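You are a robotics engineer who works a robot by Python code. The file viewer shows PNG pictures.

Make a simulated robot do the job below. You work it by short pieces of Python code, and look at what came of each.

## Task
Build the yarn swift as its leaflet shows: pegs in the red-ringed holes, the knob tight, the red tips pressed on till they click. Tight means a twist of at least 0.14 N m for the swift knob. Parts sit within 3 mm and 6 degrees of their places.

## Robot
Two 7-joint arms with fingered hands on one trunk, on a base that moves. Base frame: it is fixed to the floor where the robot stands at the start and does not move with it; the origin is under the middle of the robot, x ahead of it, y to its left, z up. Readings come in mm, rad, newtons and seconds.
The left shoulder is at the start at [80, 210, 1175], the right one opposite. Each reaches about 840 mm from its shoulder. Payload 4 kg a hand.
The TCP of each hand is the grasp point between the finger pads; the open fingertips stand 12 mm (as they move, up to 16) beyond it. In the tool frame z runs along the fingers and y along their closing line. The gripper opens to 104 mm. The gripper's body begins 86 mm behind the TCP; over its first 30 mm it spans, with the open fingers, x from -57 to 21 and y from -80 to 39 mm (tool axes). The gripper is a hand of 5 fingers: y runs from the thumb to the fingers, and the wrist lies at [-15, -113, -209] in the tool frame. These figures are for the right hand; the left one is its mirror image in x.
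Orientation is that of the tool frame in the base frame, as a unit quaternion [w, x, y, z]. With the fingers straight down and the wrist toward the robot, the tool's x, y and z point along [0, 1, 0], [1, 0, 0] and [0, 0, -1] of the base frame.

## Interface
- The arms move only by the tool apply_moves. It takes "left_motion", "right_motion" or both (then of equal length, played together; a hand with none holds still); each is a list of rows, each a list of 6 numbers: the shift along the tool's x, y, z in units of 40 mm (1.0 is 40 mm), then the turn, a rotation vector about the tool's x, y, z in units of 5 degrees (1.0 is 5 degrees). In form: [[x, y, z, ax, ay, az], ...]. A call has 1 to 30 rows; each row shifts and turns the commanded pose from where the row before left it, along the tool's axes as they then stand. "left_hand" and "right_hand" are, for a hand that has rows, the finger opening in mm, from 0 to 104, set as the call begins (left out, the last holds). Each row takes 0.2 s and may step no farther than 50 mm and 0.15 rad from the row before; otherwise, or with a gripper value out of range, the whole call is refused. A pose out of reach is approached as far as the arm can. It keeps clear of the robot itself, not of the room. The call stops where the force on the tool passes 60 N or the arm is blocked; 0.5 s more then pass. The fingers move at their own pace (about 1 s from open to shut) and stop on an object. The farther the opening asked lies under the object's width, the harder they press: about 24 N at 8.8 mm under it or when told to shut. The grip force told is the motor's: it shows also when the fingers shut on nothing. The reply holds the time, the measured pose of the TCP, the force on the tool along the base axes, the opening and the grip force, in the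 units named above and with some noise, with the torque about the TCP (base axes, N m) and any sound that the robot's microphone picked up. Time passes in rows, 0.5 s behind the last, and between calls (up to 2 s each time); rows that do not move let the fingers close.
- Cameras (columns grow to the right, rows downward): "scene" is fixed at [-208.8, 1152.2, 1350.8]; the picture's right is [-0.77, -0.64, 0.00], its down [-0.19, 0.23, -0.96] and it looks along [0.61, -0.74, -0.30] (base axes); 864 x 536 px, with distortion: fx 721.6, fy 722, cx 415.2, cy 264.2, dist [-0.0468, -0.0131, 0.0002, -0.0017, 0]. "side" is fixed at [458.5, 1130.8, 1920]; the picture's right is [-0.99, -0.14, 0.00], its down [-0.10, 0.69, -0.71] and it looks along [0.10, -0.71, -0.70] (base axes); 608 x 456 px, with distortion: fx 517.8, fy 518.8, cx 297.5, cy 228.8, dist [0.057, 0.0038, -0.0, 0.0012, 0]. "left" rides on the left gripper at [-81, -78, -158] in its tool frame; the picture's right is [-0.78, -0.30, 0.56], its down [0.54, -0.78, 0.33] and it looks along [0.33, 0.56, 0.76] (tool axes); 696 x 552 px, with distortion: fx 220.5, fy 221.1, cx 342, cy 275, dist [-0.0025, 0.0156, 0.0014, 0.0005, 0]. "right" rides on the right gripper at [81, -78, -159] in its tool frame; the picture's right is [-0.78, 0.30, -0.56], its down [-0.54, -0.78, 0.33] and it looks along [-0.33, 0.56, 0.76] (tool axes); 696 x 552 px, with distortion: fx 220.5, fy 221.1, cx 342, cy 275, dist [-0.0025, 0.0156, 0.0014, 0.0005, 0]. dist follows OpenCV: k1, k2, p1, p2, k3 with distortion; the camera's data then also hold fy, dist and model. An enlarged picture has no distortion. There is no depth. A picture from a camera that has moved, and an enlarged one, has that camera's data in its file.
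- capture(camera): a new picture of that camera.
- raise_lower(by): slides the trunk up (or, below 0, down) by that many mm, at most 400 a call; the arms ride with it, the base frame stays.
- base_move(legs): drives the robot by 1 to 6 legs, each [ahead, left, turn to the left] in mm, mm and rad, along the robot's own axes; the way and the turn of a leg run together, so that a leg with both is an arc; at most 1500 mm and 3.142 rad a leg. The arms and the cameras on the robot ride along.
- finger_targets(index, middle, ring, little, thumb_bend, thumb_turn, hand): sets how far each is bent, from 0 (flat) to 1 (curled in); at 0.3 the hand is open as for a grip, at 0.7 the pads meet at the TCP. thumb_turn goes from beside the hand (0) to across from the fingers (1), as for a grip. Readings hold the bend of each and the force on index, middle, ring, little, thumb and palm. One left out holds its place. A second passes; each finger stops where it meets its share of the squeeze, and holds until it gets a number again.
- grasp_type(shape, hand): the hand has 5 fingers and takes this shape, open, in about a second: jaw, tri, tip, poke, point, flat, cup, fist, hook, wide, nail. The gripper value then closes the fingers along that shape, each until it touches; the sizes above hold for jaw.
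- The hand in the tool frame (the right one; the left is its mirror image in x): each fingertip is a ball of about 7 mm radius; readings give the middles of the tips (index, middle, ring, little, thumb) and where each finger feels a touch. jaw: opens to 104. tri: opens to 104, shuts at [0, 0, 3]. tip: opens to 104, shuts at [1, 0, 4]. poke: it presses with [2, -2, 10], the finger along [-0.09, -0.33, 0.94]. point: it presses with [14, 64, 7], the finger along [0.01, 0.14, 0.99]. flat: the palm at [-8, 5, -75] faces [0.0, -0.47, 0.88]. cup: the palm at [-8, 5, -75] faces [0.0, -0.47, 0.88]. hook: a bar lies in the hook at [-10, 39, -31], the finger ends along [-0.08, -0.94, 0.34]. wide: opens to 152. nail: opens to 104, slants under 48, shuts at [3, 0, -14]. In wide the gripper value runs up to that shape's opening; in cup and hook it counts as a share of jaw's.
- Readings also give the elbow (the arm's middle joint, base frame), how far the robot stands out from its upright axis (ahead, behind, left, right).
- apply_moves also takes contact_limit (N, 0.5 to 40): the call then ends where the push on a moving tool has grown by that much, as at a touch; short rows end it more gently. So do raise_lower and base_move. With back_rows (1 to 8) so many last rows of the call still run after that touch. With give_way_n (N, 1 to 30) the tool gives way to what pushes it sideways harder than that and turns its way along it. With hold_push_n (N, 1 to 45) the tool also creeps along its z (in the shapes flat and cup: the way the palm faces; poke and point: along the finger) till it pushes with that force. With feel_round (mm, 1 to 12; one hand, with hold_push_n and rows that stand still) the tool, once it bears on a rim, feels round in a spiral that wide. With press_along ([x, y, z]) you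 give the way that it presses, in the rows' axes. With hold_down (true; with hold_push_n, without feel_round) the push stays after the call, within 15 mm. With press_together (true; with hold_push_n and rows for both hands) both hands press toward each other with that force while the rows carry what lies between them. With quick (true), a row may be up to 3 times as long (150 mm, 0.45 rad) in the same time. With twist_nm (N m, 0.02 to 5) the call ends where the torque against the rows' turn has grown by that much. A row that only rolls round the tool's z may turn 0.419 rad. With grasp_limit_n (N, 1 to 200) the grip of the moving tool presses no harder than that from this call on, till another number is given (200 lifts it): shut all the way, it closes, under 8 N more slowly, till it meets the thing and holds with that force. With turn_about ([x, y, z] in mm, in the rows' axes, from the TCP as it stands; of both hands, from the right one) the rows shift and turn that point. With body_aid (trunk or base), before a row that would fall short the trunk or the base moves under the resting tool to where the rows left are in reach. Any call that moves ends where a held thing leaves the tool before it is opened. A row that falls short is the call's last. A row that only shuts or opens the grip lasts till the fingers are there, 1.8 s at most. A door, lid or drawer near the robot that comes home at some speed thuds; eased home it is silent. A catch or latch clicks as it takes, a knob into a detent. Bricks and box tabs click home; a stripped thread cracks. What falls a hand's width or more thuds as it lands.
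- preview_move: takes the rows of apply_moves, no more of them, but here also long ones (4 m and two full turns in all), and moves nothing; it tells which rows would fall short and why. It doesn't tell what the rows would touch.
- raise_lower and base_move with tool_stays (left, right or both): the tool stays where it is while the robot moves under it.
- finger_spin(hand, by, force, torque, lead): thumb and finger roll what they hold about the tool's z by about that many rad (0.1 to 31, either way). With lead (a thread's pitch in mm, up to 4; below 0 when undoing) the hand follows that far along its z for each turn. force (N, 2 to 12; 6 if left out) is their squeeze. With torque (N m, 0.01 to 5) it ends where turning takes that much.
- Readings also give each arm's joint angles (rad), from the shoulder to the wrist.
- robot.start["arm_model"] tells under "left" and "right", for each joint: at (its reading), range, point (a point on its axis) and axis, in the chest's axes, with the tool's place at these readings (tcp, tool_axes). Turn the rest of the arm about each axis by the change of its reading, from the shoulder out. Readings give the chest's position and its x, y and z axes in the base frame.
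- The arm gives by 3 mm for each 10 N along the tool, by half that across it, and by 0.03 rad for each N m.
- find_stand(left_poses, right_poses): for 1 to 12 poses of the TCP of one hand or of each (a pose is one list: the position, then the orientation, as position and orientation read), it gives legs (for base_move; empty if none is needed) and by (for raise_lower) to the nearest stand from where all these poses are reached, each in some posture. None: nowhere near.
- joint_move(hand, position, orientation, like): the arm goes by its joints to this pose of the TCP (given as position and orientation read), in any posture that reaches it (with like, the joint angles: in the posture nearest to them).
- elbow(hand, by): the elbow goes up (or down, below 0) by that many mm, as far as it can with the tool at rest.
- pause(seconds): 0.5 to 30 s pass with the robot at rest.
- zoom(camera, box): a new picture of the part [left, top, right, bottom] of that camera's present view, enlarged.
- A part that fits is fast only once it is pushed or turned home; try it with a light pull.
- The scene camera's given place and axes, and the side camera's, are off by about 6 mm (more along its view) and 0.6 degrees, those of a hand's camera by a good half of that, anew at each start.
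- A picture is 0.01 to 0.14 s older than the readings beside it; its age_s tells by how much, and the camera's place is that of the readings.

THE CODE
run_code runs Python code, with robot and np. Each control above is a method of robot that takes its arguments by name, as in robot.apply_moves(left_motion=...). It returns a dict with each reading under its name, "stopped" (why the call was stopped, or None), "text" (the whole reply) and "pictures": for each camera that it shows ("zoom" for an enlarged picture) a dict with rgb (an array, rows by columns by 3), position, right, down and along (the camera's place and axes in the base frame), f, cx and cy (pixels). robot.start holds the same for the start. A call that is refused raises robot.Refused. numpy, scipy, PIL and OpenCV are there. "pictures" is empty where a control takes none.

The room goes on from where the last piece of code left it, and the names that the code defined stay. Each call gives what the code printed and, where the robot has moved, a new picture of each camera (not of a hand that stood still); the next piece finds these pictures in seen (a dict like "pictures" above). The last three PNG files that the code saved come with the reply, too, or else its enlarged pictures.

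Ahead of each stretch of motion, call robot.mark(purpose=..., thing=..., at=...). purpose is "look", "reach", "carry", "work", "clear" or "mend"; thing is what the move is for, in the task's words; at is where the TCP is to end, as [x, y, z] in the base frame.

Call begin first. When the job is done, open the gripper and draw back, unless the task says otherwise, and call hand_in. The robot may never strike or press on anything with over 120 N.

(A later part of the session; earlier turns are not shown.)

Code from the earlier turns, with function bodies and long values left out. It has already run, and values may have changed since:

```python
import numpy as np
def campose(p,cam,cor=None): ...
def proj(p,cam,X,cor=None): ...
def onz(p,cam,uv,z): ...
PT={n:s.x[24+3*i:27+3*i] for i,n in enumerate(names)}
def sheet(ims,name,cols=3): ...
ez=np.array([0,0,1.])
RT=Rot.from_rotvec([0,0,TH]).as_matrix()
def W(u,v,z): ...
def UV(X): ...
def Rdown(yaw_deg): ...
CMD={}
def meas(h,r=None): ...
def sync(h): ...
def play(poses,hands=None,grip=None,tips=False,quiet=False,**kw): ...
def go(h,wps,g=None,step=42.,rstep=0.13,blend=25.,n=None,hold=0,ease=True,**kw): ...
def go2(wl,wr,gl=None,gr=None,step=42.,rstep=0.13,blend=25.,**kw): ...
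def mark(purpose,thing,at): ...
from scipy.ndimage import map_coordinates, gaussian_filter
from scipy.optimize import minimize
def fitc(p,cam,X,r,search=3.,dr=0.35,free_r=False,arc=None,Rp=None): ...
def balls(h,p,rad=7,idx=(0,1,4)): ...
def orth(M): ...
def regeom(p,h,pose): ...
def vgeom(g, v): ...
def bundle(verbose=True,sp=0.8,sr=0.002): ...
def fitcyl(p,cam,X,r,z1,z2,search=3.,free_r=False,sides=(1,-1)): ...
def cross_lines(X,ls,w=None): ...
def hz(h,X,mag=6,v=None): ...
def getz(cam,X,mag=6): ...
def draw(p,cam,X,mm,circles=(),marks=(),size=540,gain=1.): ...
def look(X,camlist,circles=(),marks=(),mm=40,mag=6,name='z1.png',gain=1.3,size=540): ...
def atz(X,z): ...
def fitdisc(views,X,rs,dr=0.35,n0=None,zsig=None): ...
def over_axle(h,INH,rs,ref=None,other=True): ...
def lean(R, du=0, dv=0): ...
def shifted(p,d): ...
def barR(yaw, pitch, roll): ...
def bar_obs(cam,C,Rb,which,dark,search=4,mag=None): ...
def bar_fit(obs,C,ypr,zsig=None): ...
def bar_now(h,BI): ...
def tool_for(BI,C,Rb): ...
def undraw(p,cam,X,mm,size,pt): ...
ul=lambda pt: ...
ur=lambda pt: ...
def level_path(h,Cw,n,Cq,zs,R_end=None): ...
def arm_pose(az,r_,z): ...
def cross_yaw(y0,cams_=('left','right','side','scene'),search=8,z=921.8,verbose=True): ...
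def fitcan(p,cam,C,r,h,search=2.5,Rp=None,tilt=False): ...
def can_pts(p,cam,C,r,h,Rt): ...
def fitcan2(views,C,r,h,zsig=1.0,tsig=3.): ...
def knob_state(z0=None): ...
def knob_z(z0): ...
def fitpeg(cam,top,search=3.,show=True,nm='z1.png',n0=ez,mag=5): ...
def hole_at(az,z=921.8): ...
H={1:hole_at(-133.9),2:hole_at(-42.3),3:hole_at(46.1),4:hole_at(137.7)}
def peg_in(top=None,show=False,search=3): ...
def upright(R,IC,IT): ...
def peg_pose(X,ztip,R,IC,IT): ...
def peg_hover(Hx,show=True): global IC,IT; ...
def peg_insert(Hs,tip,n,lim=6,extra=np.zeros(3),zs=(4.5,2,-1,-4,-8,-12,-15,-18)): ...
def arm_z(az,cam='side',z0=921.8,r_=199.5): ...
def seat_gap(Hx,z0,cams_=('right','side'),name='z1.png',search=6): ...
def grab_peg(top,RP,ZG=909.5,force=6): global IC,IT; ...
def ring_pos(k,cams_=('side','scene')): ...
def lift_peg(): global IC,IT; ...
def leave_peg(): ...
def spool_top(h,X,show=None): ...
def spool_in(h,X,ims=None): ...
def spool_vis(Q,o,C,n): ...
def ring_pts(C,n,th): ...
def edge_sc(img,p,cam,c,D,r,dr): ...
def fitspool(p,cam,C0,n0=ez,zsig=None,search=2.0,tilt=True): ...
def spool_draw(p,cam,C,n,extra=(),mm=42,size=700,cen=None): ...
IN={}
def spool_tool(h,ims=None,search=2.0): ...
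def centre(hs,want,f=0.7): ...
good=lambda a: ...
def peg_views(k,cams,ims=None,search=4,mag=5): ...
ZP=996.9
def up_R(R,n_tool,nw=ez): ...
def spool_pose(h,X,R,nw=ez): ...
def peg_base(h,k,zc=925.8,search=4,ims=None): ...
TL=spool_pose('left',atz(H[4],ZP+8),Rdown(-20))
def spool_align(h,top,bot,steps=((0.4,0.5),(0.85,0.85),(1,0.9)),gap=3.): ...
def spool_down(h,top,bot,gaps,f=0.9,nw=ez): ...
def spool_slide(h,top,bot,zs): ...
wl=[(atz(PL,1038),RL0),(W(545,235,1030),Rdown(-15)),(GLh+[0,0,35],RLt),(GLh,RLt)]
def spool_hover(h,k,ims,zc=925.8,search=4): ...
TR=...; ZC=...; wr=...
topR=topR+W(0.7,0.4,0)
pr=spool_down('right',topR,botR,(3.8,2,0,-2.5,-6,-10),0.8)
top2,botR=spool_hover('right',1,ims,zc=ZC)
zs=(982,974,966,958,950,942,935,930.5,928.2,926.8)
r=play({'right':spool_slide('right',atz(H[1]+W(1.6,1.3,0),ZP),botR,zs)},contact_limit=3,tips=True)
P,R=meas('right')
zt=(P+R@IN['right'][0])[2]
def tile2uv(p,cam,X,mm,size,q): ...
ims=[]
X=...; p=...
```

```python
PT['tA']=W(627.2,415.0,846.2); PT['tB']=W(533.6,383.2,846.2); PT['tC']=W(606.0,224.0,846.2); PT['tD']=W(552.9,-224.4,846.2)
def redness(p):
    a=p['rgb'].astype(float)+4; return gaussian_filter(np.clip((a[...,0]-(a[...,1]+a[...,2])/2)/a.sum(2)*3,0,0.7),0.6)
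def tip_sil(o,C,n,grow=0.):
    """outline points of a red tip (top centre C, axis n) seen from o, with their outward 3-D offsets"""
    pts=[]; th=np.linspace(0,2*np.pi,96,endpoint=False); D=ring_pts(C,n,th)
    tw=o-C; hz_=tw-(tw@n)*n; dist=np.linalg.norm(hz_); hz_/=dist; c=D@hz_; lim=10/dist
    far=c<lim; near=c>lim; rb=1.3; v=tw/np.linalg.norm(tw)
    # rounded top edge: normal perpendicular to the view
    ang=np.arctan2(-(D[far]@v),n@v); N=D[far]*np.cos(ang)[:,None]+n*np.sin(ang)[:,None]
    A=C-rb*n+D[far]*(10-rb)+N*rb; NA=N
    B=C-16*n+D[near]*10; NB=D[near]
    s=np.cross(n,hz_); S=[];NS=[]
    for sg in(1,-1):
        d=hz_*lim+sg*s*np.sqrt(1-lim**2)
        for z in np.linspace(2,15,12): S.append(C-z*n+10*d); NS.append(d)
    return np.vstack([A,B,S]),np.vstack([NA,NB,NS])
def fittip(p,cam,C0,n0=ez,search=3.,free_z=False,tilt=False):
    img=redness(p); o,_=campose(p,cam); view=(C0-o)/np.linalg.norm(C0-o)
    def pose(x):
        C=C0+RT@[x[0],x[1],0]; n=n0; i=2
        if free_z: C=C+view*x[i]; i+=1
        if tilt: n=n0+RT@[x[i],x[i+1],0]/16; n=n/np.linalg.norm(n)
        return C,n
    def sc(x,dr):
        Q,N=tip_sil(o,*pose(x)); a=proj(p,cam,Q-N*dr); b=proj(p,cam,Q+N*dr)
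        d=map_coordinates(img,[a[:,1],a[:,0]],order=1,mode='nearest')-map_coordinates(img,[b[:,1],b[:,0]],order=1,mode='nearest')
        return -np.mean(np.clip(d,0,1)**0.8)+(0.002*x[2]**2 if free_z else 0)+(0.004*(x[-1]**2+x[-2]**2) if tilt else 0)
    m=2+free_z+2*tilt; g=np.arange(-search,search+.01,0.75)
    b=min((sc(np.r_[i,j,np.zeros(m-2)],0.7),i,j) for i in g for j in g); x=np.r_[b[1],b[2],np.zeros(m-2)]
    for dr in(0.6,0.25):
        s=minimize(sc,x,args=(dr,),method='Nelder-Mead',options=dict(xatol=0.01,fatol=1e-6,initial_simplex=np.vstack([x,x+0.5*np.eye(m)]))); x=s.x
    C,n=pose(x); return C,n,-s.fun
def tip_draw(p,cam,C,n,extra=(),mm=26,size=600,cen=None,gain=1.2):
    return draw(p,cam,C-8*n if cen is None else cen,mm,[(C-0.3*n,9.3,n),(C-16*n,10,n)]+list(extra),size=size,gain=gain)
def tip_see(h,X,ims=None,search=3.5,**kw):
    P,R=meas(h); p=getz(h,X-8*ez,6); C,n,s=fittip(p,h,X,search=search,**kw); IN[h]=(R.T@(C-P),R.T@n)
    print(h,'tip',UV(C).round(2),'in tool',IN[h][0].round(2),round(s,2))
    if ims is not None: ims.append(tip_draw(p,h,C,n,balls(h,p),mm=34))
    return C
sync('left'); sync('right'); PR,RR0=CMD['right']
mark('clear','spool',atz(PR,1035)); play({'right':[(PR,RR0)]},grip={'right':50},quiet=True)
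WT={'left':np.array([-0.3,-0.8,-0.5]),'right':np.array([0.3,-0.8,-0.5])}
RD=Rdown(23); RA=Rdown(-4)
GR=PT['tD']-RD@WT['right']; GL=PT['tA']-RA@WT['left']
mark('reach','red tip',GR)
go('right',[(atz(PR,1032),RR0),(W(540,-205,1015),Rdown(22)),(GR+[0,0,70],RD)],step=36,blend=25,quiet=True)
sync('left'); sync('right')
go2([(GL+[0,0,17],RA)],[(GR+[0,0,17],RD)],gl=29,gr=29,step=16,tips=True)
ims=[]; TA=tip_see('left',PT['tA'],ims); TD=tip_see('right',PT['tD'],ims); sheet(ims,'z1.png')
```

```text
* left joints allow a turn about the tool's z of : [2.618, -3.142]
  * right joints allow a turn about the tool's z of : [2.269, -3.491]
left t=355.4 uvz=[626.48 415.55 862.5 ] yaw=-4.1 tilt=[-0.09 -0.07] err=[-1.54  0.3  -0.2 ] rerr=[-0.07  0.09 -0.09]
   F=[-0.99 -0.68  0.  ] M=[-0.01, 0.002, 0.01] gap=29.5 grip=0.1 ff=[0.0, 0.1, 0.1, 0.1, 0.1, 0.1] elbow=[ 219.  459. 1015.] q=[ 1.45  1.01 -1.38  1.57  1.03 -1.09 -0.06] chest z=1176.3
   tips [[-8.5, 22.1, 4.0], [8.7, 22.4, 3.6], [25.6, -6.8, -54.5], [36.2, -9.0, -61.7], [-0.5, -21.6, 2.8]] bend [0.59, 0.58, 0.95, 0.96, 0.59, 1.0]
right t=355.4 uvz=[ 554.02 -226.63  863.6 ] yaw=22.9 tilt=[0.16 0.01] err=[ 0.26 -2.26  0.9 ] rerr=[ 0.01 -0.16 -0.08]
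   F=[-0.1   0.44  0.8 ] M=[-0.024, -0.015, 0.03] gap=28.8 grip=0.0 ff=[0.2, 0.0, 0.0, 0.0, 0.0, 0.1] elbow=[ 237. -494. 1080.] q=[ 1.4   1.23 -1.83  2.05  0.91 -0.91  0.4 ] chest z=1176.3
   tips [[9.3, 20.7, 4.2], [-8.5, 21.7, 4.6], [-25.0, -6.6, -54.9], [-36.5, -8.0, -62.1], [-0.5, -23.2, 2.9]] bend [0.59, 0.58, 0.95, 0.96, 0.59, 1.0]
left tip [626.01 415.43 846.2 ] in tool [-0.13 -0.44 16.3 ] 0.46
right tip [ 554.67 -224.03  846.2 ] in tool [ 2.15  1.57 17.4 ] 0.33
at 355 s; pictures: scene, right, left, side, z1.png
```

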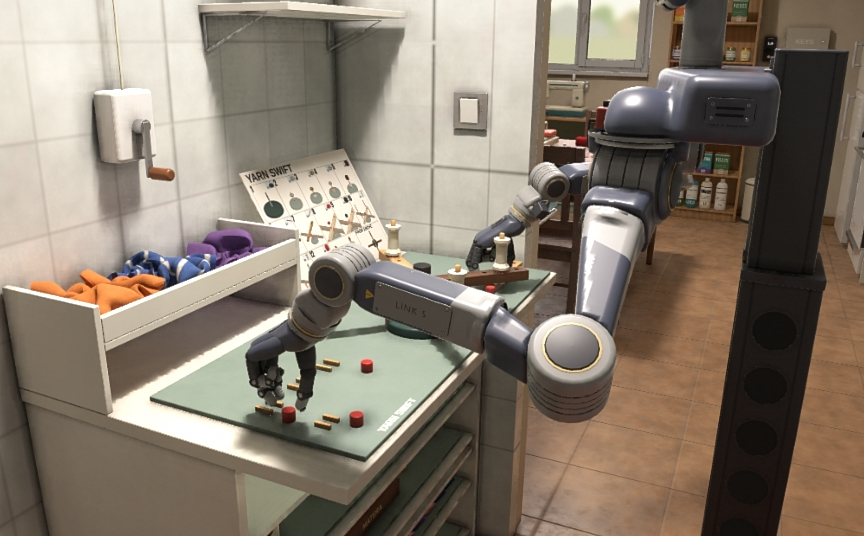

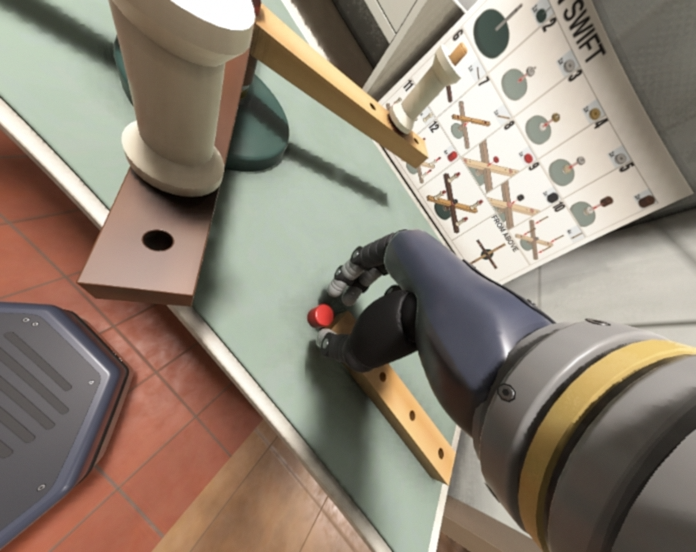

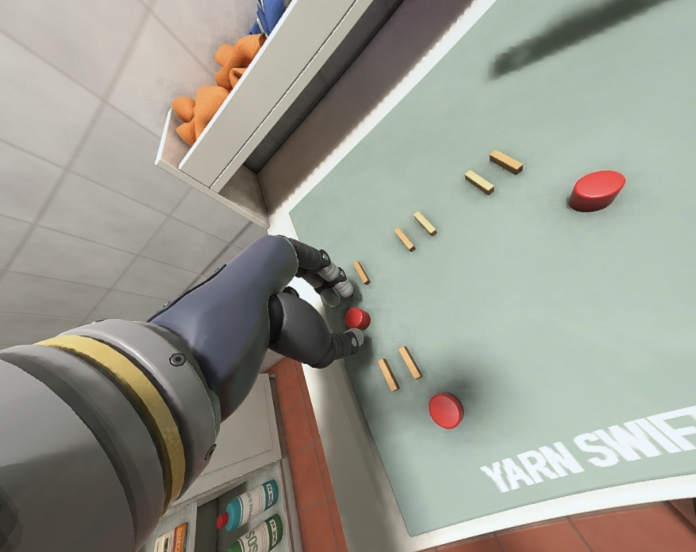

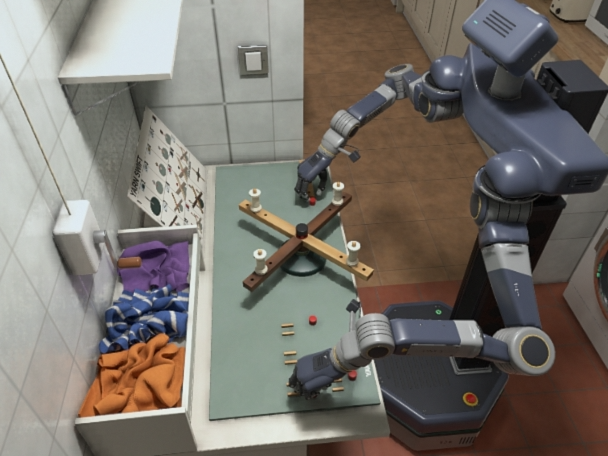

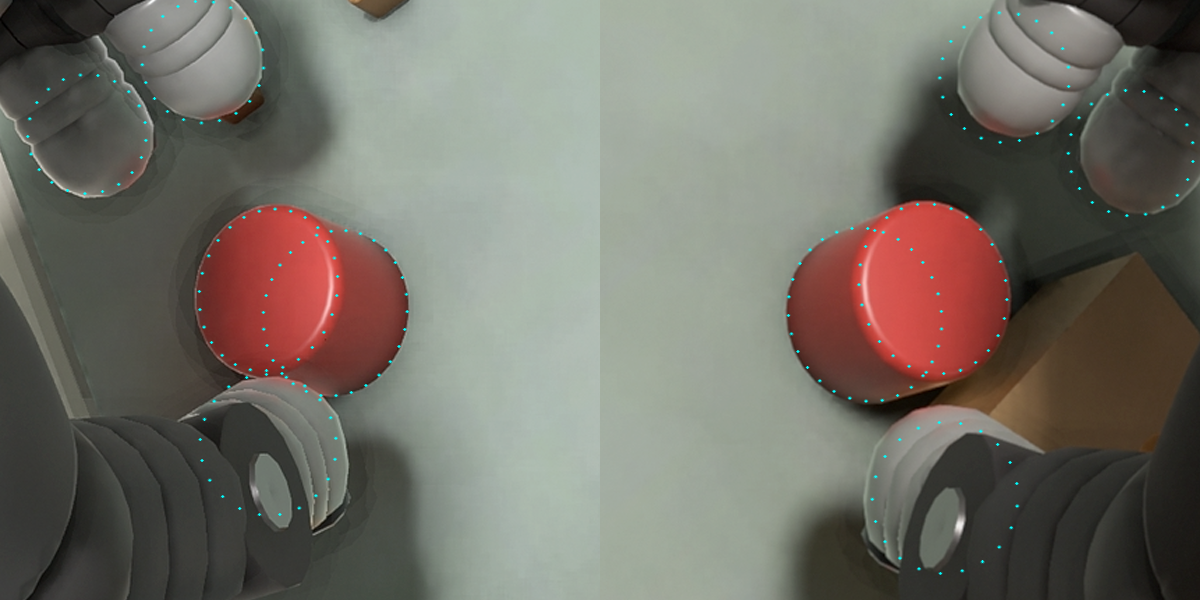

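```python
def sink_to(h,want,f=0.9):
    sync(h); P,R=CMD[h]; d=IN[h][0]-want; out=[]
    for a,b in((0.6,0.2),(1,0.55),(1,0.85),(1,1)):
        out.append((P+R@[d[0]*a*f,d[1]*a*f,d[2]*b],R))
    return out
r=play({h:sink_to(h,WT[h]) for h in('left','right')},contact_limit=4,tips=True); print(r['stopped'])
ims=[]; TA=tip_see('left',TA,ims); TD=tip_see('right',TD,ims)
for h,X in(('left',TA),('right',TD)):
    P,R=meas(h); C,n,s=fittip(getz(h,X-8*ez,6),h,X,search=0.75,free_z=True); print(h,'free z',(R.T@(C-P)).round(2),round(s,2))
sheet(ims,'z1.png')
```

```text
* left joints allow a turn about the tool's z of : [2.618, -3.142]
  * right joints allow a turn about the tool's z of : [1.396, -3.491]
left t=356.9 uvz=[628.29 415.82 844.5 ] yaw=-4.1 tilt=[-0.09 -0.07] err=[ 1.51  0.17 -1.2 ] rerr=[0. 0. 0.]
   F=[-0.34  0.29  0.6 ] M=[-0.007, 0.012, -0.01] gap=30.6 grip=0.1 ff=[0.0, 0.1, 0.0, 0.0, 0.0, 0.0] elbow=[ 219.  453. 1005.] q=[ 1.45  0.97 -1.4   1.54  1.01 -1.06 -0.08] chest z=1176.3
   tips [[-8.3, 20.8, 3.3], [7.5, 21.6, 2.3], [25.6, -6.8, -54.5], [36.2, -9.0, -61.7], [-0.2, -22.7, 3.1]] bend [0.59, 0.59, 0.95, 0.96, 0.58, 1.0]
right t=356.9 uvz=[ 553.88 -223.4   843.8 ] yaw=23.0 tilt=[ 0.09 -0.07] err=[-1.5   0.86 -1.9 ] rerr=[-0.09  0.07  0.1 ]
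   F=[-0.63 -0.05  0.1 ] M=[0.019, -0.005, 0.03] gap=28.8 grip=0.0 ff=[0.0, 0.0, 0.0, 0.0, 0.1, 0.0] elbow=[ 240. -494. 1071.] q=[ 1.39  1.2  -1.88  2.02  0.85 -0.87  0.41] chest z=1176.3
   tips [[9.3, 20.7, 4.2], [-8.5, 21.7, 4.6], [-25.0, -6.6, -54.9], [-36.5, -8.0, -62.1], [-0.5, -23.2, 2.9]] bend [0.59, 0.58, 0.95, 0.96, 0.59, 1.0]
None
left tip [627.19 415.27 846.2 ] in tool [-0.63 -1.07 -1.7 ] 0.43
right tip [ 552.42 -223.78  846.2 ] in tool [ 0.22 -1.49 -2.4 ] 0.41
left free z [-1.22 -1.71 -3.12] 0.51
right free z [ 0.33 -1.62 -2.72] 0.42
at 357 s; pictures: scene, right, left, side, z1.png
```

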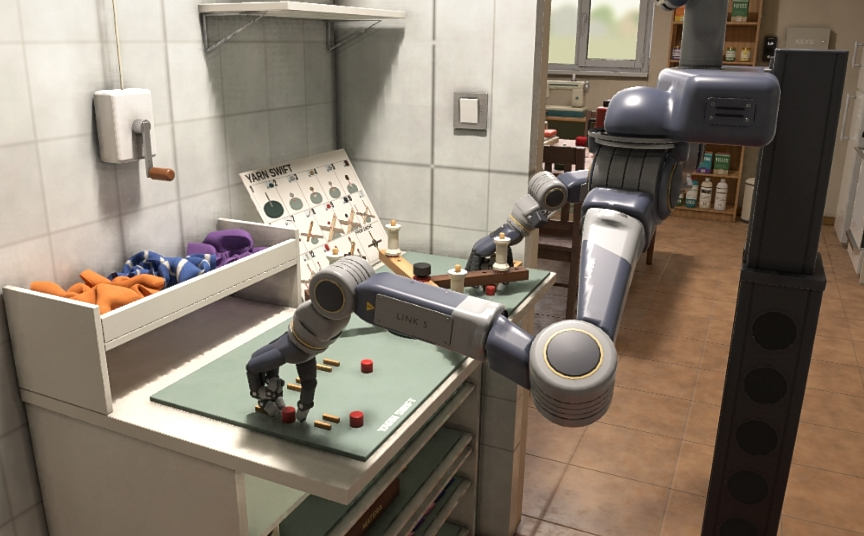

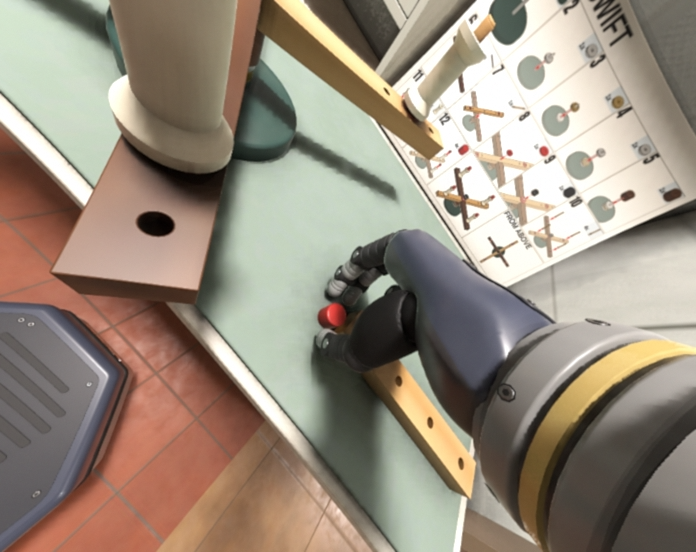

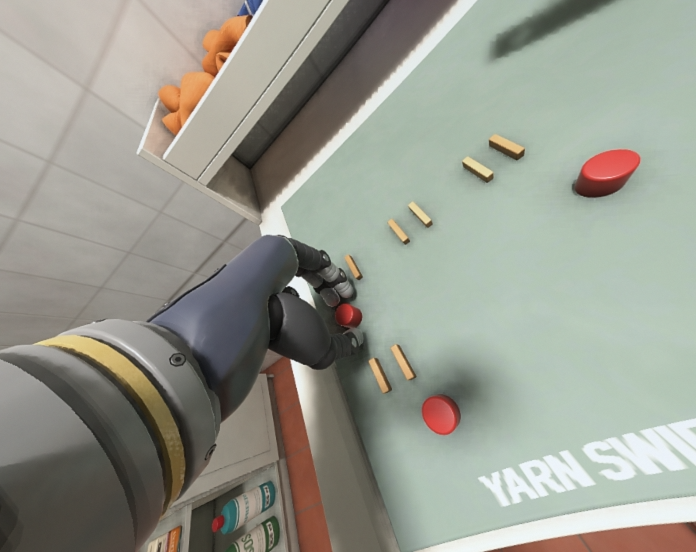

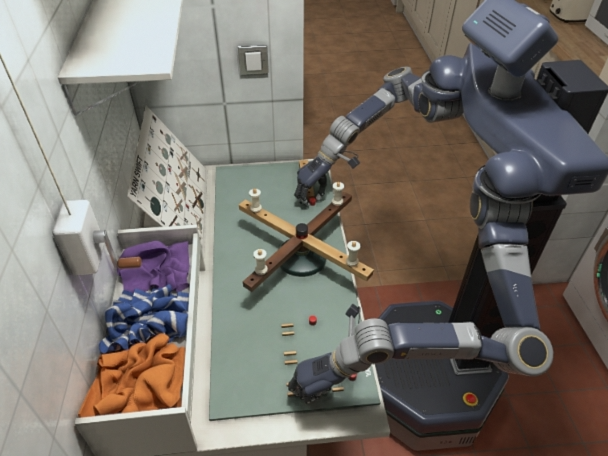

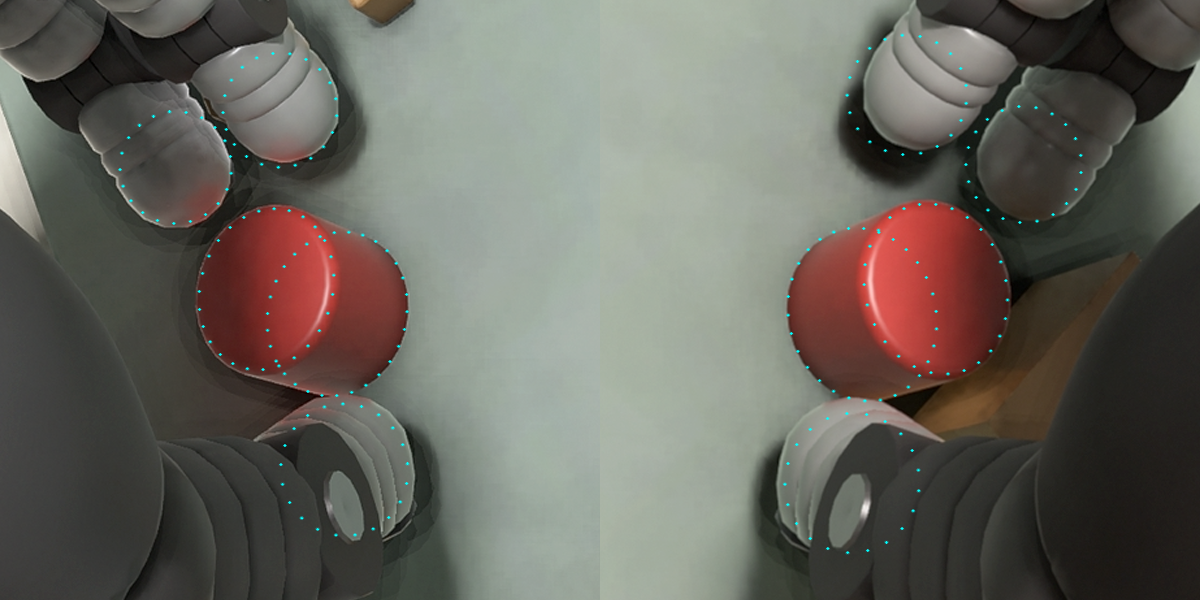

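```python
sync('left'); sync('right'); ps={}
for h,d in(('left',[-0.4,-0.4,-1.3]),('right',[0,-0.4,-1.3])):
    P,R=CMD[h]; ps[h]=[(P+R@d,R)]
r=play(ps,grip={'left':0,'right':0},grasp_limit_n=9,tips=True)
def tip_tool(h,ims=None,search=2.25,free_z=True,tilt=False):
    P,R=meas(h); c,n=IN[h]; C0=P+R@c; n0=R@n; p=getz(h,C0-8*n0,6)
    C,n,s=fittip(p,h,C0,n0,search=search,free_z=free_z,tilt=tilt); IN[h]=(R.T@(C-P),R.T@n)
    print(h,'tip top in tool',IN[h][0].round(2),'bottom',(IN[h][0]-16*IN[h][1]).round(2),'world tilt',np.degrees(UV(n)[:2]).round(1),round(s,2))
    if ims is not None: ims.append(tip_draw(p,h,C,n,mm=26))
    return IN[h][0]
ims=[]; TA=tip_see('left',TA,ims); TD=tip_see('right',TD,ims)
keep=dict(IN); tip_tool('left',ims,tilt=True); tip_tool('right',ims,tilt=True); sheet(ims,'z1.png',cols=2)
```

```text
* right_touch : [[5.4, 8.9, 4.9], [-4.9, 9.1, 4.6], None, None, [1.6, -9.9, 2.3]]
  * left joints allow a turn about the tool's z of : [2.618, -3.142]
  * right joints allow a turn about the tool's z of : [1.396, -3.491]
left t=357.6 uvz=[625.7  415.32 846.8 ] yaw=-4.1 tilt=[-0.09 -0.07] err=[-2.17 -0.13  1.  ] rerr=[0. 0. 0.]
   F=[ 0.15 -0.24 -0.3 ] M=[0.012, 0.049, 0.01] gap=20.1 grip=0.0 ff=[0.0, 0.2, 0.0, 0.0, 0.0, 0.0] elbow=[ 219.  453. 1005.] q=[ 1.45  0.98 -1.4   1.55  1.01 -1.06 -0.08] chest z=1176.3
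   tips [[-9.0, 16.2, 4.0], [7.9, 15.9, 4.4], [25.6, -6.8, -54.5], [36.2, -9.0, -61.7], [-0.3, -17.0, 2.7]] bend [0.63, 0.63, 0.95, 0.96, 0.62, 1.0]
right t=357.6 uvz=[ 555.6  -223.52  845.3 ] yaw=23.0 tilt=[ 0.09 -0.07] err=[2.09 0.04 0.2 ] rerr=[0. 0. 0.]
   F=[ 0.22 -0.36  1.1 ] M=[0.046, -0.022, 0.0] gap=12.8 grip=0.1 ff=[0.6, 0.6, 0.0, 0.1, 1.2, 0.0] elbow=[ 239. -489. 1076.] q=[ 1.39  1.2  -1.87  2.03  0.86 -0.87  0.41] chest z=1176.3
   tips [[8.6, 15.0, 5.1], [-8.8, 13.6, 5.7], [-25.0, -6.6, -54.9], [-36.5, -8.0, -62.1], [0.0, -16.1, 2.5]] bend [0.63, 0.64, 0.95, 0.96, 0.65, 1.0]
left tip [626.41 415.7  846.2 ] in tool [0.43 0.68 0.6 ] 0.32
right tip [ 555.13 -222.75  846.2 ] in tool [ 0.89 -0.13 -0.9 ] 0.3
left tip top in tool [-0.32 -0.09 -1.29] bottom [-0.46 -0.59 14.7 ] world tilt [1.9 0.4] 0.4
right tip top in tool [ 1.08 -0.27 -0.87] bottom [ 0.79  0.02 15.13] world tilt [-1.4  0.6] 0.31
at 358 s; pictures: scene, right, left, side, z1.png
```

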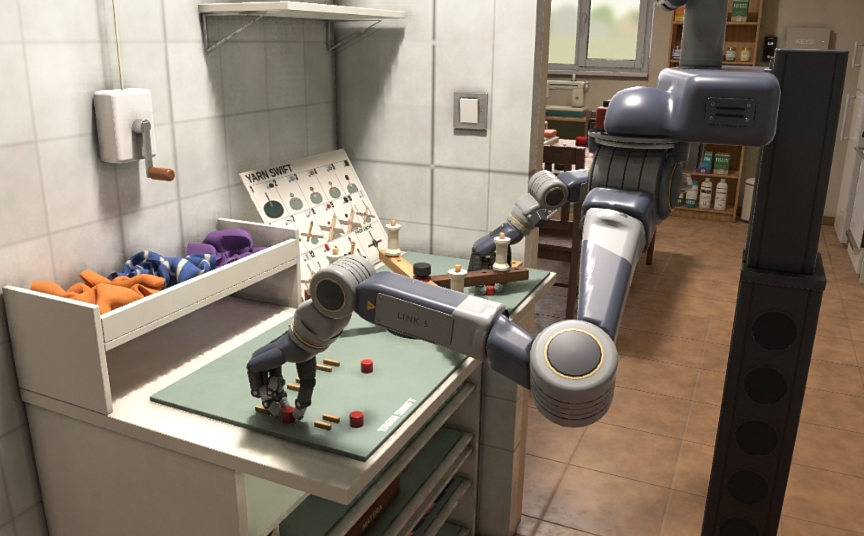

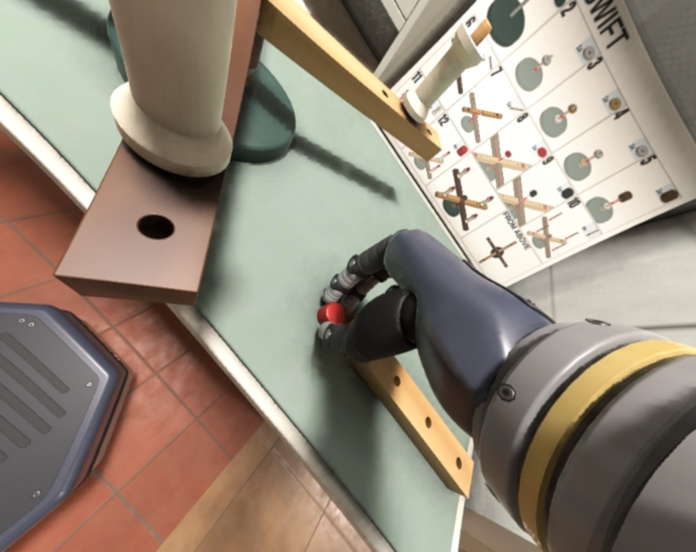

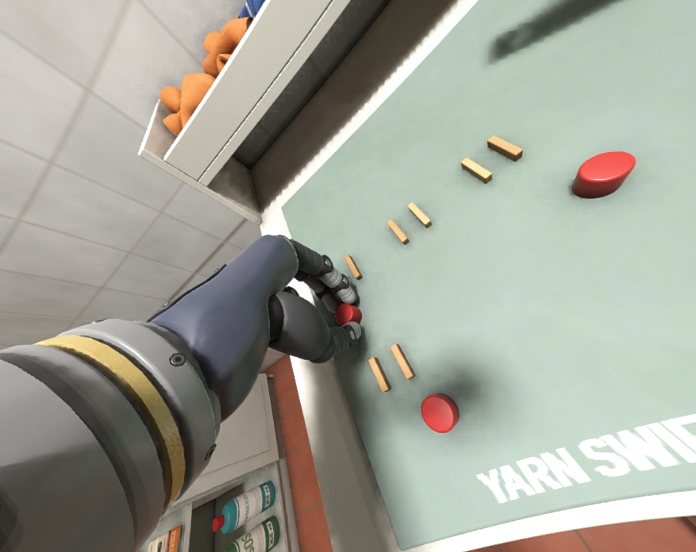

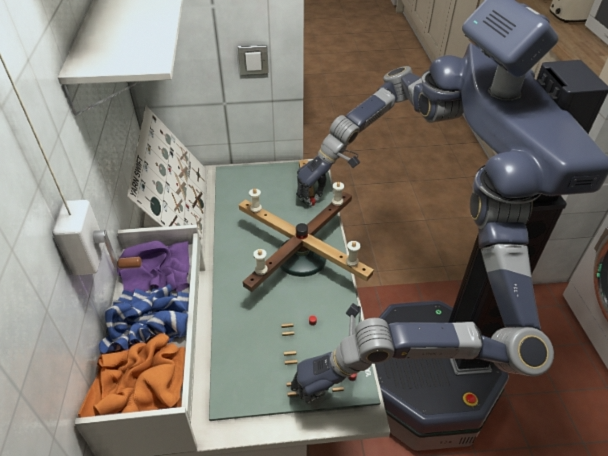

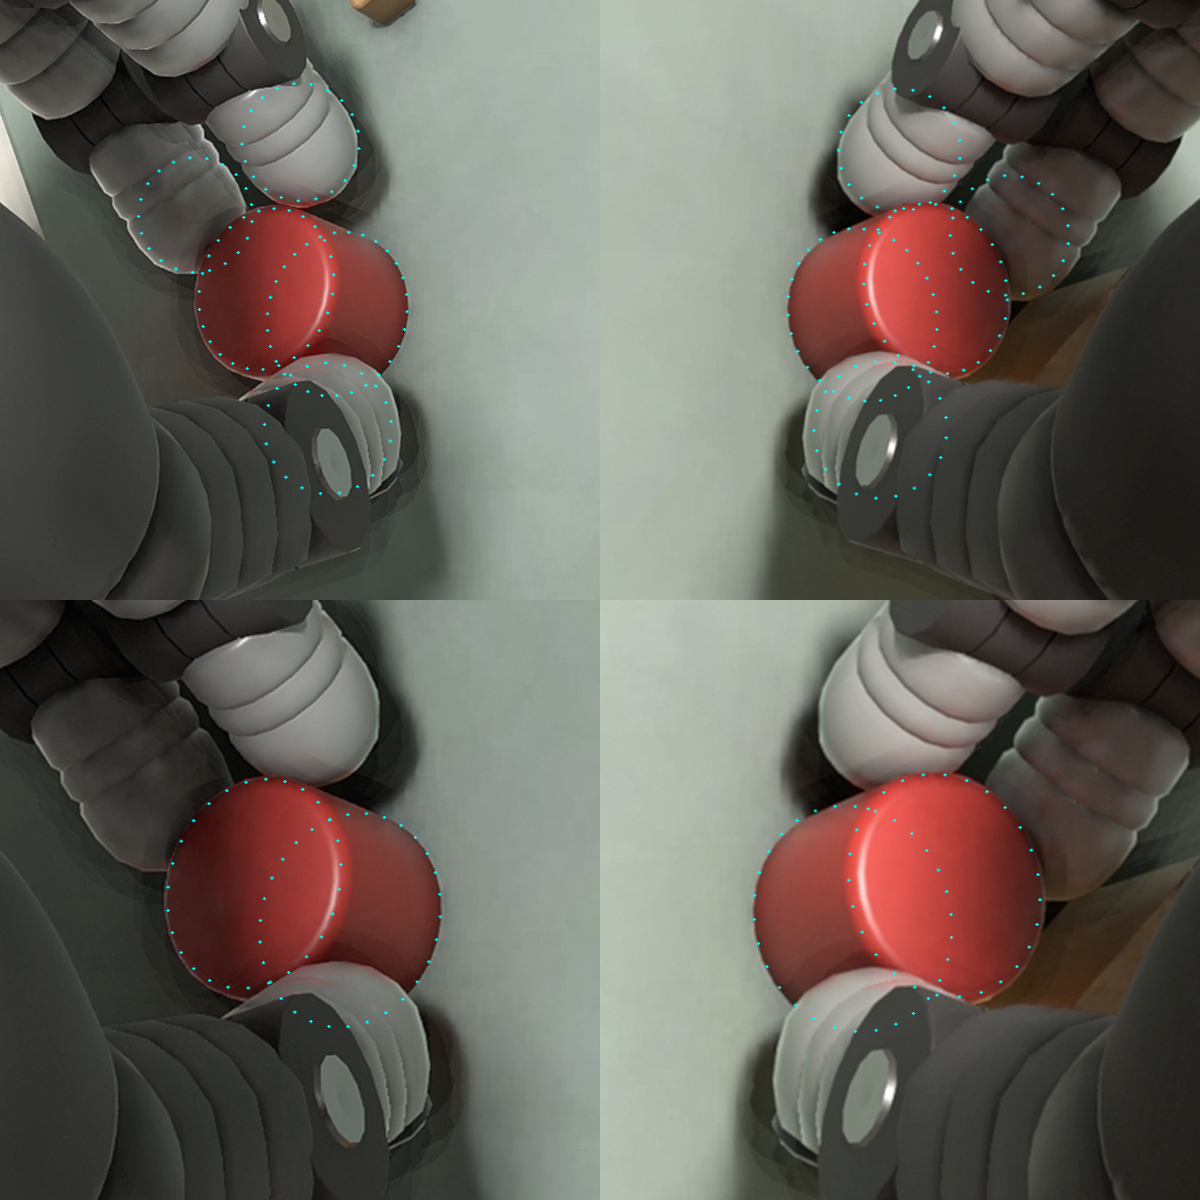

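```python
sync('left'); sync('right')
r=play({'left':[CMD['left']],'right':[CMD['right']]},grip={'left':0,'right':0},grasp_limit_n=9,tips=True)
IN['left']=(np.array([-0.2,0,-1.0]),-ez); IN['right']=(np.array([0.9,-0.2,-0.9]),-ez)
ims=[]; tip_tool('left',ims,tilt=True); tip_tool('right',ims,tilt=True); sheet(ims,'z1.png',cols=2)
ZT=986.4
ST={}
def spool_tops(ks=(1,2,3,4),cams_=('side',),show=None):
    for k in ks:
        for cam in cams_:
            X=ST.get(k,atz(H[k],ZT)); p=getz(cam,X,6); C,s,_=fitc(p,cam,X,[16],search=5); print(k,cam,UV(C).round(1),round(s,1))
            if cam=='side' and s>1.8: ST[k]=C
            if show is not None: show.append(draw(p,cam,X+[0,0,4],30,[(C,16),(C+10.5*ez,4.9)],size=400,gain=1.1))
ims=[]; spool_tops(cams_=('side','scene'),show=ims); sheet(ims,'z2.png',cols=4)
```

```text
* left_mean force : [0.05, -0.33, 0.25]
  * left_touch : [[-4.7, 7.7, 3.7], [5.7, 8.9, 3.7], None, None, [-0.3, -8.9, 3.2]]
  * right_mean force : [-0.16, -0.09, 0.45]
  * right_touch : [[6.8, 8.7, 3.8], [-4.9, 7.8, 3.5], None, None, [1.7, -9.4, 2.8]]
  * left joints allow a turn about the tool's z of : [2.618, -3.142]
  * right joints allow a turn about the tool's z of : [1.396, -3.491]
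left t=358.4 uvz=[625.7  415.32 846.9 ] yaw=-4.1 tilt=[-0.09 -0.07] err=[0.  0.  0.1] rerr=[0. 0. 0.]
   F=[-0.15  0.24  1.  ] M=[-0.007, 0.012, -0.05] gap=13.9 grip=6.2 ff=[2.2, 3.0, 0.0, 0.1, 4.9, 0.1] elbow=[ 219.  453. 1005.] q=[ 1.45  0.98 -1.4   1.55  1.01 -1.06 -0.08] chest z=1176.3
   tips [[-7.7, 13.3, 3.2], [9.1, 14.1, 3.6], [25.7, -6.3, -57.8], [35.7, -7.7, -65.0], [-0.1, -14.9, 2.4]] bend [0.65, 0.65, 0.97, 0.98, 0.64, 1.0]
right t=358.4 uvz=[ 555.68 -223.64  845.1 ] yaw=23.0 tilt=[ 0.09 -0.07] err=[ 0.07 -0.12 -0.2 ] rerr=[0. 0. 0.]
   F=[ 0.68  0.25 -0.2 ] M=[-0.022, -0.046, 0.03] gap=11.1 grip=8.9 ff=[5.1, 4.7, 0.0, 0.0, 9.3, 0.0] elbow=[ 239. -489. 1076.] q=[ 1.39  1.2  -1.87  2.03  0.86 -0.87  0.41] chest z=1176.3
   tips [[8.5, 13.3, 5.0], [-8.9, 11.8, 4.7], [-25.2, -6.4, -60.2], [-36.2, -8.3, -66.4], [0.2, -14.4, 3.0]] bend [0.65, 0.66, 0.98, 0.99, 0.65, 1.0]
left tip top in tool [ 0.19 -0.16 -1.27] bottom [-0.36 -0.64 14.71] world tilt [2.  1.9] 0.35
right tip top in tool [ 0.98  0.75 -1.36] bottom [ 0.68  0.54 14.64] world tilt [0.2 1.4] 0.27
1 side [ 495.  -116.5  986.4] 2.4
1 scene [ 495.8 -118.1  986.4] 2.3
2 side [ 729.4 -112.3  986.4] 1.8
2 scene [ 730.8 -114.4  986.4] 1.4
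3 side [725.8 120.3 986.4] 2.2
3 scene [726.9 118.6 986.4] 1.4
4 side [492.3 116.2 986.4] 3.1
4 scene [493.4 114.7 986.4] 2.3
at 358 s; pictures: scene, right, side, z1.png, z2.png
```

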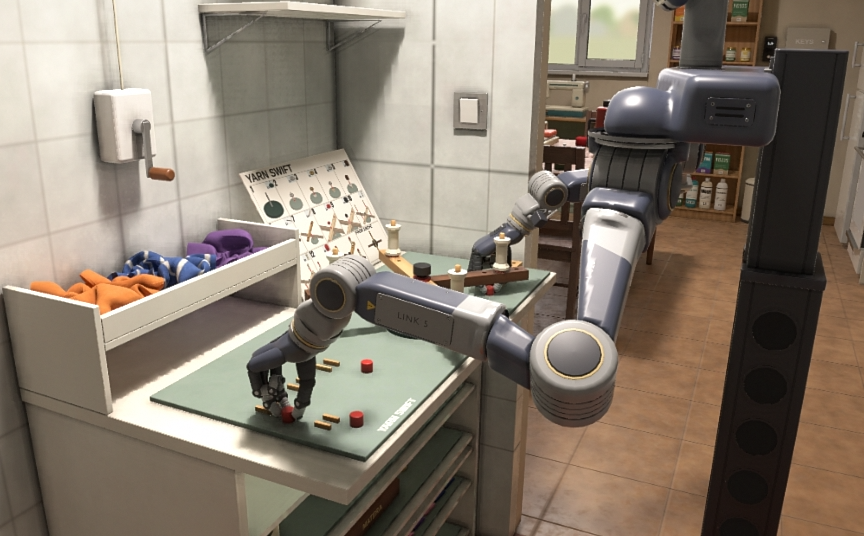

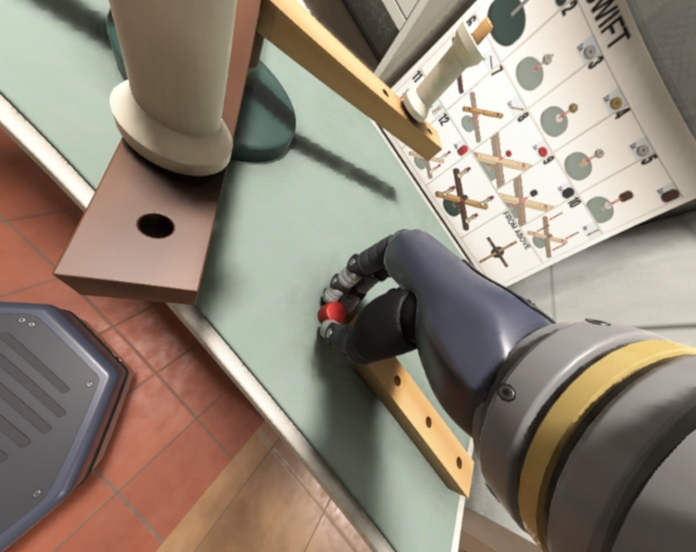

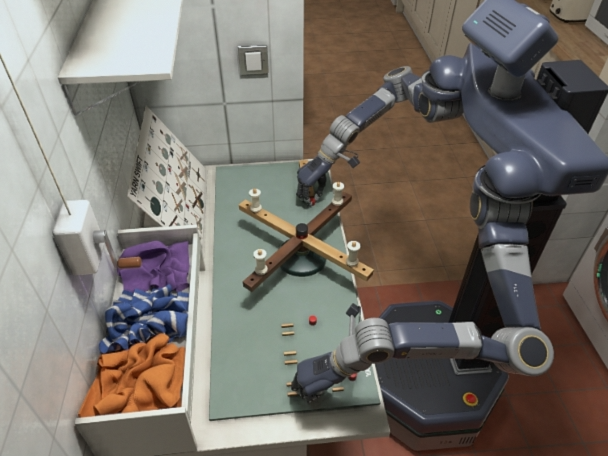

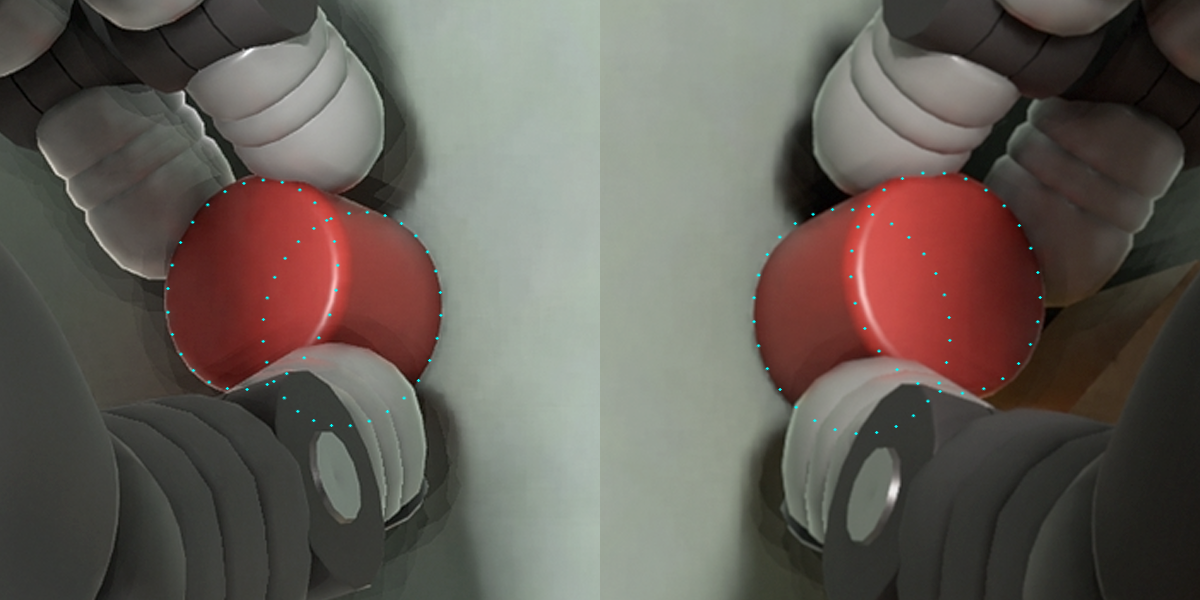

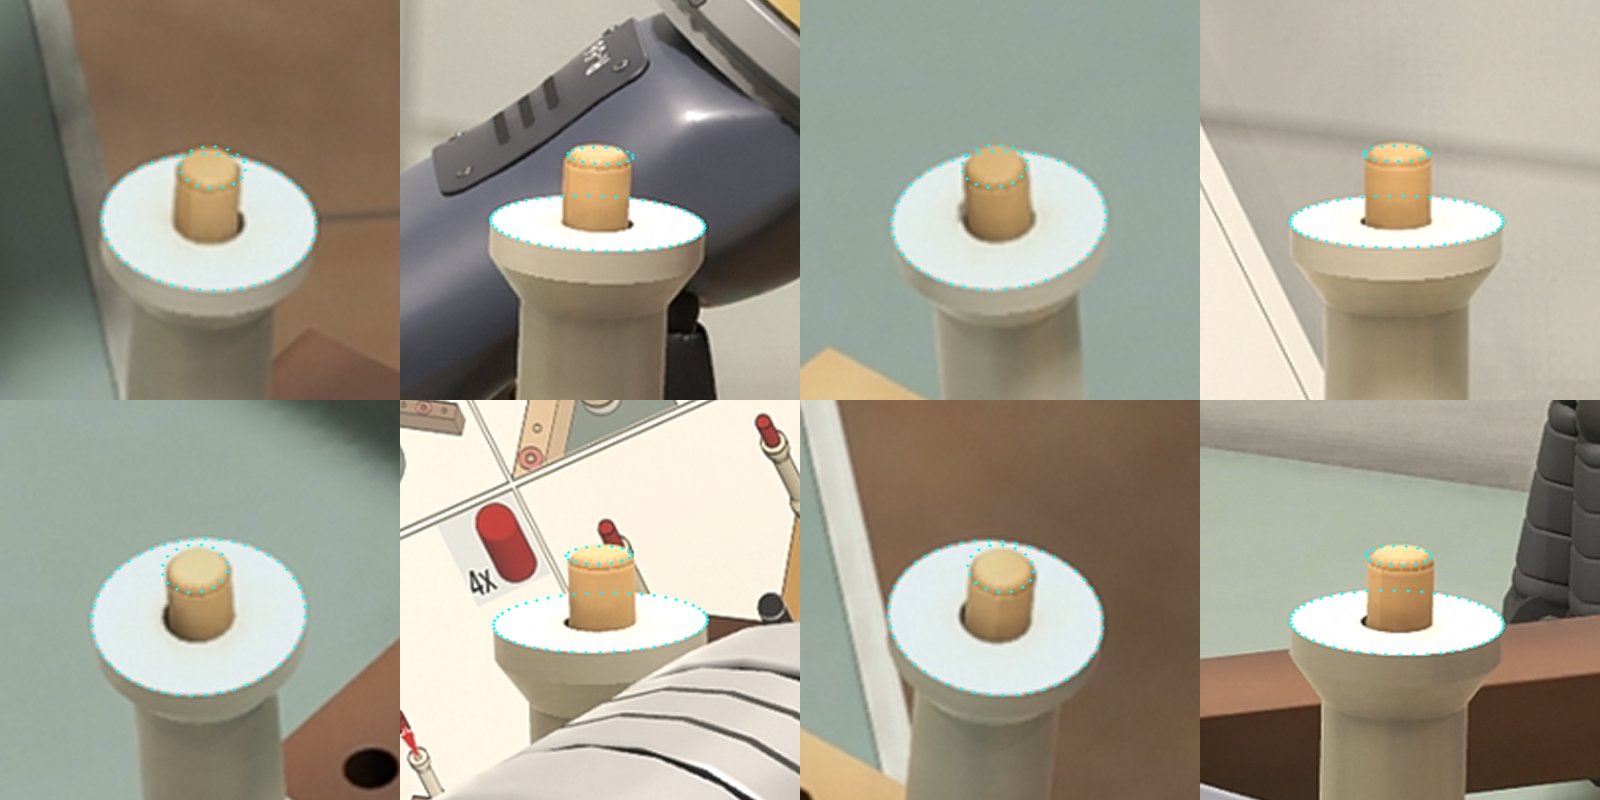

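```python
ZT=986.9; ZPT=997.9
for k in ST: ST[k]=atz(ST[k]+W(0,0.5,0),ZT)
def tip_pose(h,X,R,level=False):
    c,n=IN[h]; Rk=up_R(R,n) if level else R
    return X-Rk@(c-16*n),Rk
def tip_hover(h,k,ims,zt=None,search=4):
    tip_tool(h,tilt=True); P,R=meas(h); c,n=IN[h]; C=P+R@c; nw=R@n; bot=C-16*nw
    X=ST[k] if zt is None else atz(ST[k],zt); p=getz(h,X+[0,0,12],6)
    A,s1,_=fitc(p,h,X,[16],search=search); nn,t,s3,_=fitcyl(p,h,A,4.9,X[2]+2.5,X[2]+7,search=1.0)
    top=A+nn*t+11*ez
    print(h,'spool',UV(A-X)[:2].round(2),round(s1,1),'shaft off',round(t,2),round(s3,1),'| bottom - peg top',UV(bot-top).round(2))
    ims.append(draw(p,h,X+[0,0,14],32,[(A,16),(top-11*ez,4.9),(top-1.5*ez,4.9),(bot,10,nw),(C-0.3*nw,9.3,nw)],size=540,gain=1.1))
    d=A-X
    for cam in('side','scene'):
        ims.append(draw(getz(cam,top-d),cam,top-d+[0,0,5],28,[(X,16),(top-d-1.5*ez,4.9),(bot-d,10,nw)],size=540,gain=1.1))
    return top,bot
sync('left'); sync('right'); PL,RL0=CMD['left']; PR,RR0=CMD['right']
TL=tip_pose('left',atz(ST[4],ZPT+8),Rdown(-20)); TR=tip_pose('right',atz(ST[2],ZPT+8),Rdown(18))
wl=[(PL+[0,0,45],RL0),(W(560,270,1015),Rdown(-14)),(TL[0]+W(18,38,14),TL[1]),TL]
wr=[(PR+W(2,1,90),RR0),(W(600,-200,1025),Rdown(21)),(TR[0]+W(-36,-22,14),TR[1]),TR]
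mark('carry','red tip',TL[0])
go2(wl,wr,step=34,blend=35,tips=True)
ims=[]; topL,botL=tip_hover('left',4,ims); topR,botR=tip_hover('right',2,ims); sheet(ims,'z1.png')
```

```text
Traceback (most recent call last):
  File "code124", line 18, in <module>
    TL=tip_pose('left',atz(ST[4],ZPT+8),Rdown(-20)); TR=tip_pose('right',atz(ST[2],ZPT+8),Rdown(18))
                                                                             ~~^^^
KeyError: 2
at 358 s; pictures: none, as the robot has not moved
```

```python
ST[2]=W(729.4,-111.8,ZT); print({k:UV(v).round(1) for k,v in ST.items()})
sync('left'); sync('right'); PL,RL0=CMD['left']; PR,RR0=CMD['right']
TL=tip_pose('left',atz(ST[4],ZPT+8),Rdown(-20)); TR=tip_pose('right',atz(ST[2],ZPT+8),Rdown(18))
wl=[(PL+[0,0,45],RL0),(W(560,270,1015),Rdown(-14)),(TL[0]+W(18,38,14),TL[1]),TL]
wr=[(PR+W(2,1,90),RR0),(W(600,-200,1025),Rdown(21)),(TR[0]+W(-36,-22,14),TR[1]),TR]
mark('carry','red tip',TL[0])
go2(wl,wr,step=34,blend=35,tips=True)
ims=[]; topL,botL=tip_hover('left',4,ims); topR,botR=tip_hover('right',2,ims); sheet(ims,'z1.png')
```

```text
{1: array([ 495. , -116. ,  986.9]), 3: array([725.8, 120.8, 986.9]), 4: array([492.3, 116.7, 986.9]), 2: array([ 729.4, -111.8,  986.9])}
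STOPPED: stopped in row 9 (left hand): the held thing left the tool; the commanded pose is now the measured one
  * right_touch : [[7.6, 8.8, 4.3], [-4.6, 7.7, 3.8], None, None, [1.1, -8.2, 3.0]]
  * left joints allow a turn about the tool's z of : [2.793, -1.745]
  * right joints allow a turn about the tool's z of : [2.443, -3.142]
  * heard : thud
  * stopped in row 9 (left hand) : the held thing left the tool; the commanded pose is now the measured one
left t=360.6 uvz=[570.08 292.73 993.1 ] yaw=-12.0 tilt=[0.29 0.18] err=[ 77.03 175.92 -27.51] rerr=[ 0.16 -0.3   8.04]
   F=[0.39 0.32 0.2 ] M=[-0.024, -0.015, 0.01] gap=0.0 grip=1.1 ff=[0.1, 0.1, 0.0, 0.0, 0.0, 0.0] elbow=[ 239.  483. 1067.] q=[ 1.38  1.21 -1.21  2.03  1.18 -1.42  0.3 ] chest z=1176.6
   tips [[-9.3, 8.2, 4.6], [8.1, 7.7, 4.2], [25.1, -6.7, -56.3], [37.0, -8.2, -61.7], [-0.1, -8.8, 2.5]] bend [0.68, 0.7, 0.95, 0.96, 0.7, 1.0]
right t=360.6 uvz=[ 596.66 -203.39 1011.3 ] yaw=21.2 tilt=[-0.15 -0.17] err=[-132.44  -90.78   -9.24] rerr=[-0.17  0.16  3.23]
   F=[ 0.49 -0.53  0.7 ] M=[-0.024, -0.015, -0.02] gap=10.7 grip=9.0 ff=[5.4, 4.9, 0.1, 0.0, 8.6, 0.0] elbow=[ 313. -494. 1168.] q=[ 1.14  1.56 -1.38  1.99  1.33 -1.18  0.51] chest z=1176.6
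   tips [[8.5, 13.3, 5.0], [-8.0, 10.9, 4.1], [-24.0, -5.1, -64.4], [-37.0, -5.2, -70.2], [0.4, -14.2, 2.5]] bend [0.65, 0.67, 1.0, 1.0, 0.65, 1.0]
left tip top in tool [ 0.29 -1.78 -1.27] bottom [-0.31 -2.25 14.71] world tilt [1.8 1.6] 0.03
left spool [-1.37 -0.09] 3.2 shaft off -0.7 4.1 | bottom - peg top [ 77.62 176.47 -19.52]
right tip top in tool [ 1.58  0.6  -1.11] bottom [ 0.74 -0.58 14.83] world tilt [3.  4.5] 0.43
right spool [1.64 0.33] 2.1 shaft off -0.4 3.7 | bottom - peg top [-135.31  -91.1    -1.43]
at 362 s; pictures: scene, right, left, side, z1.png
```

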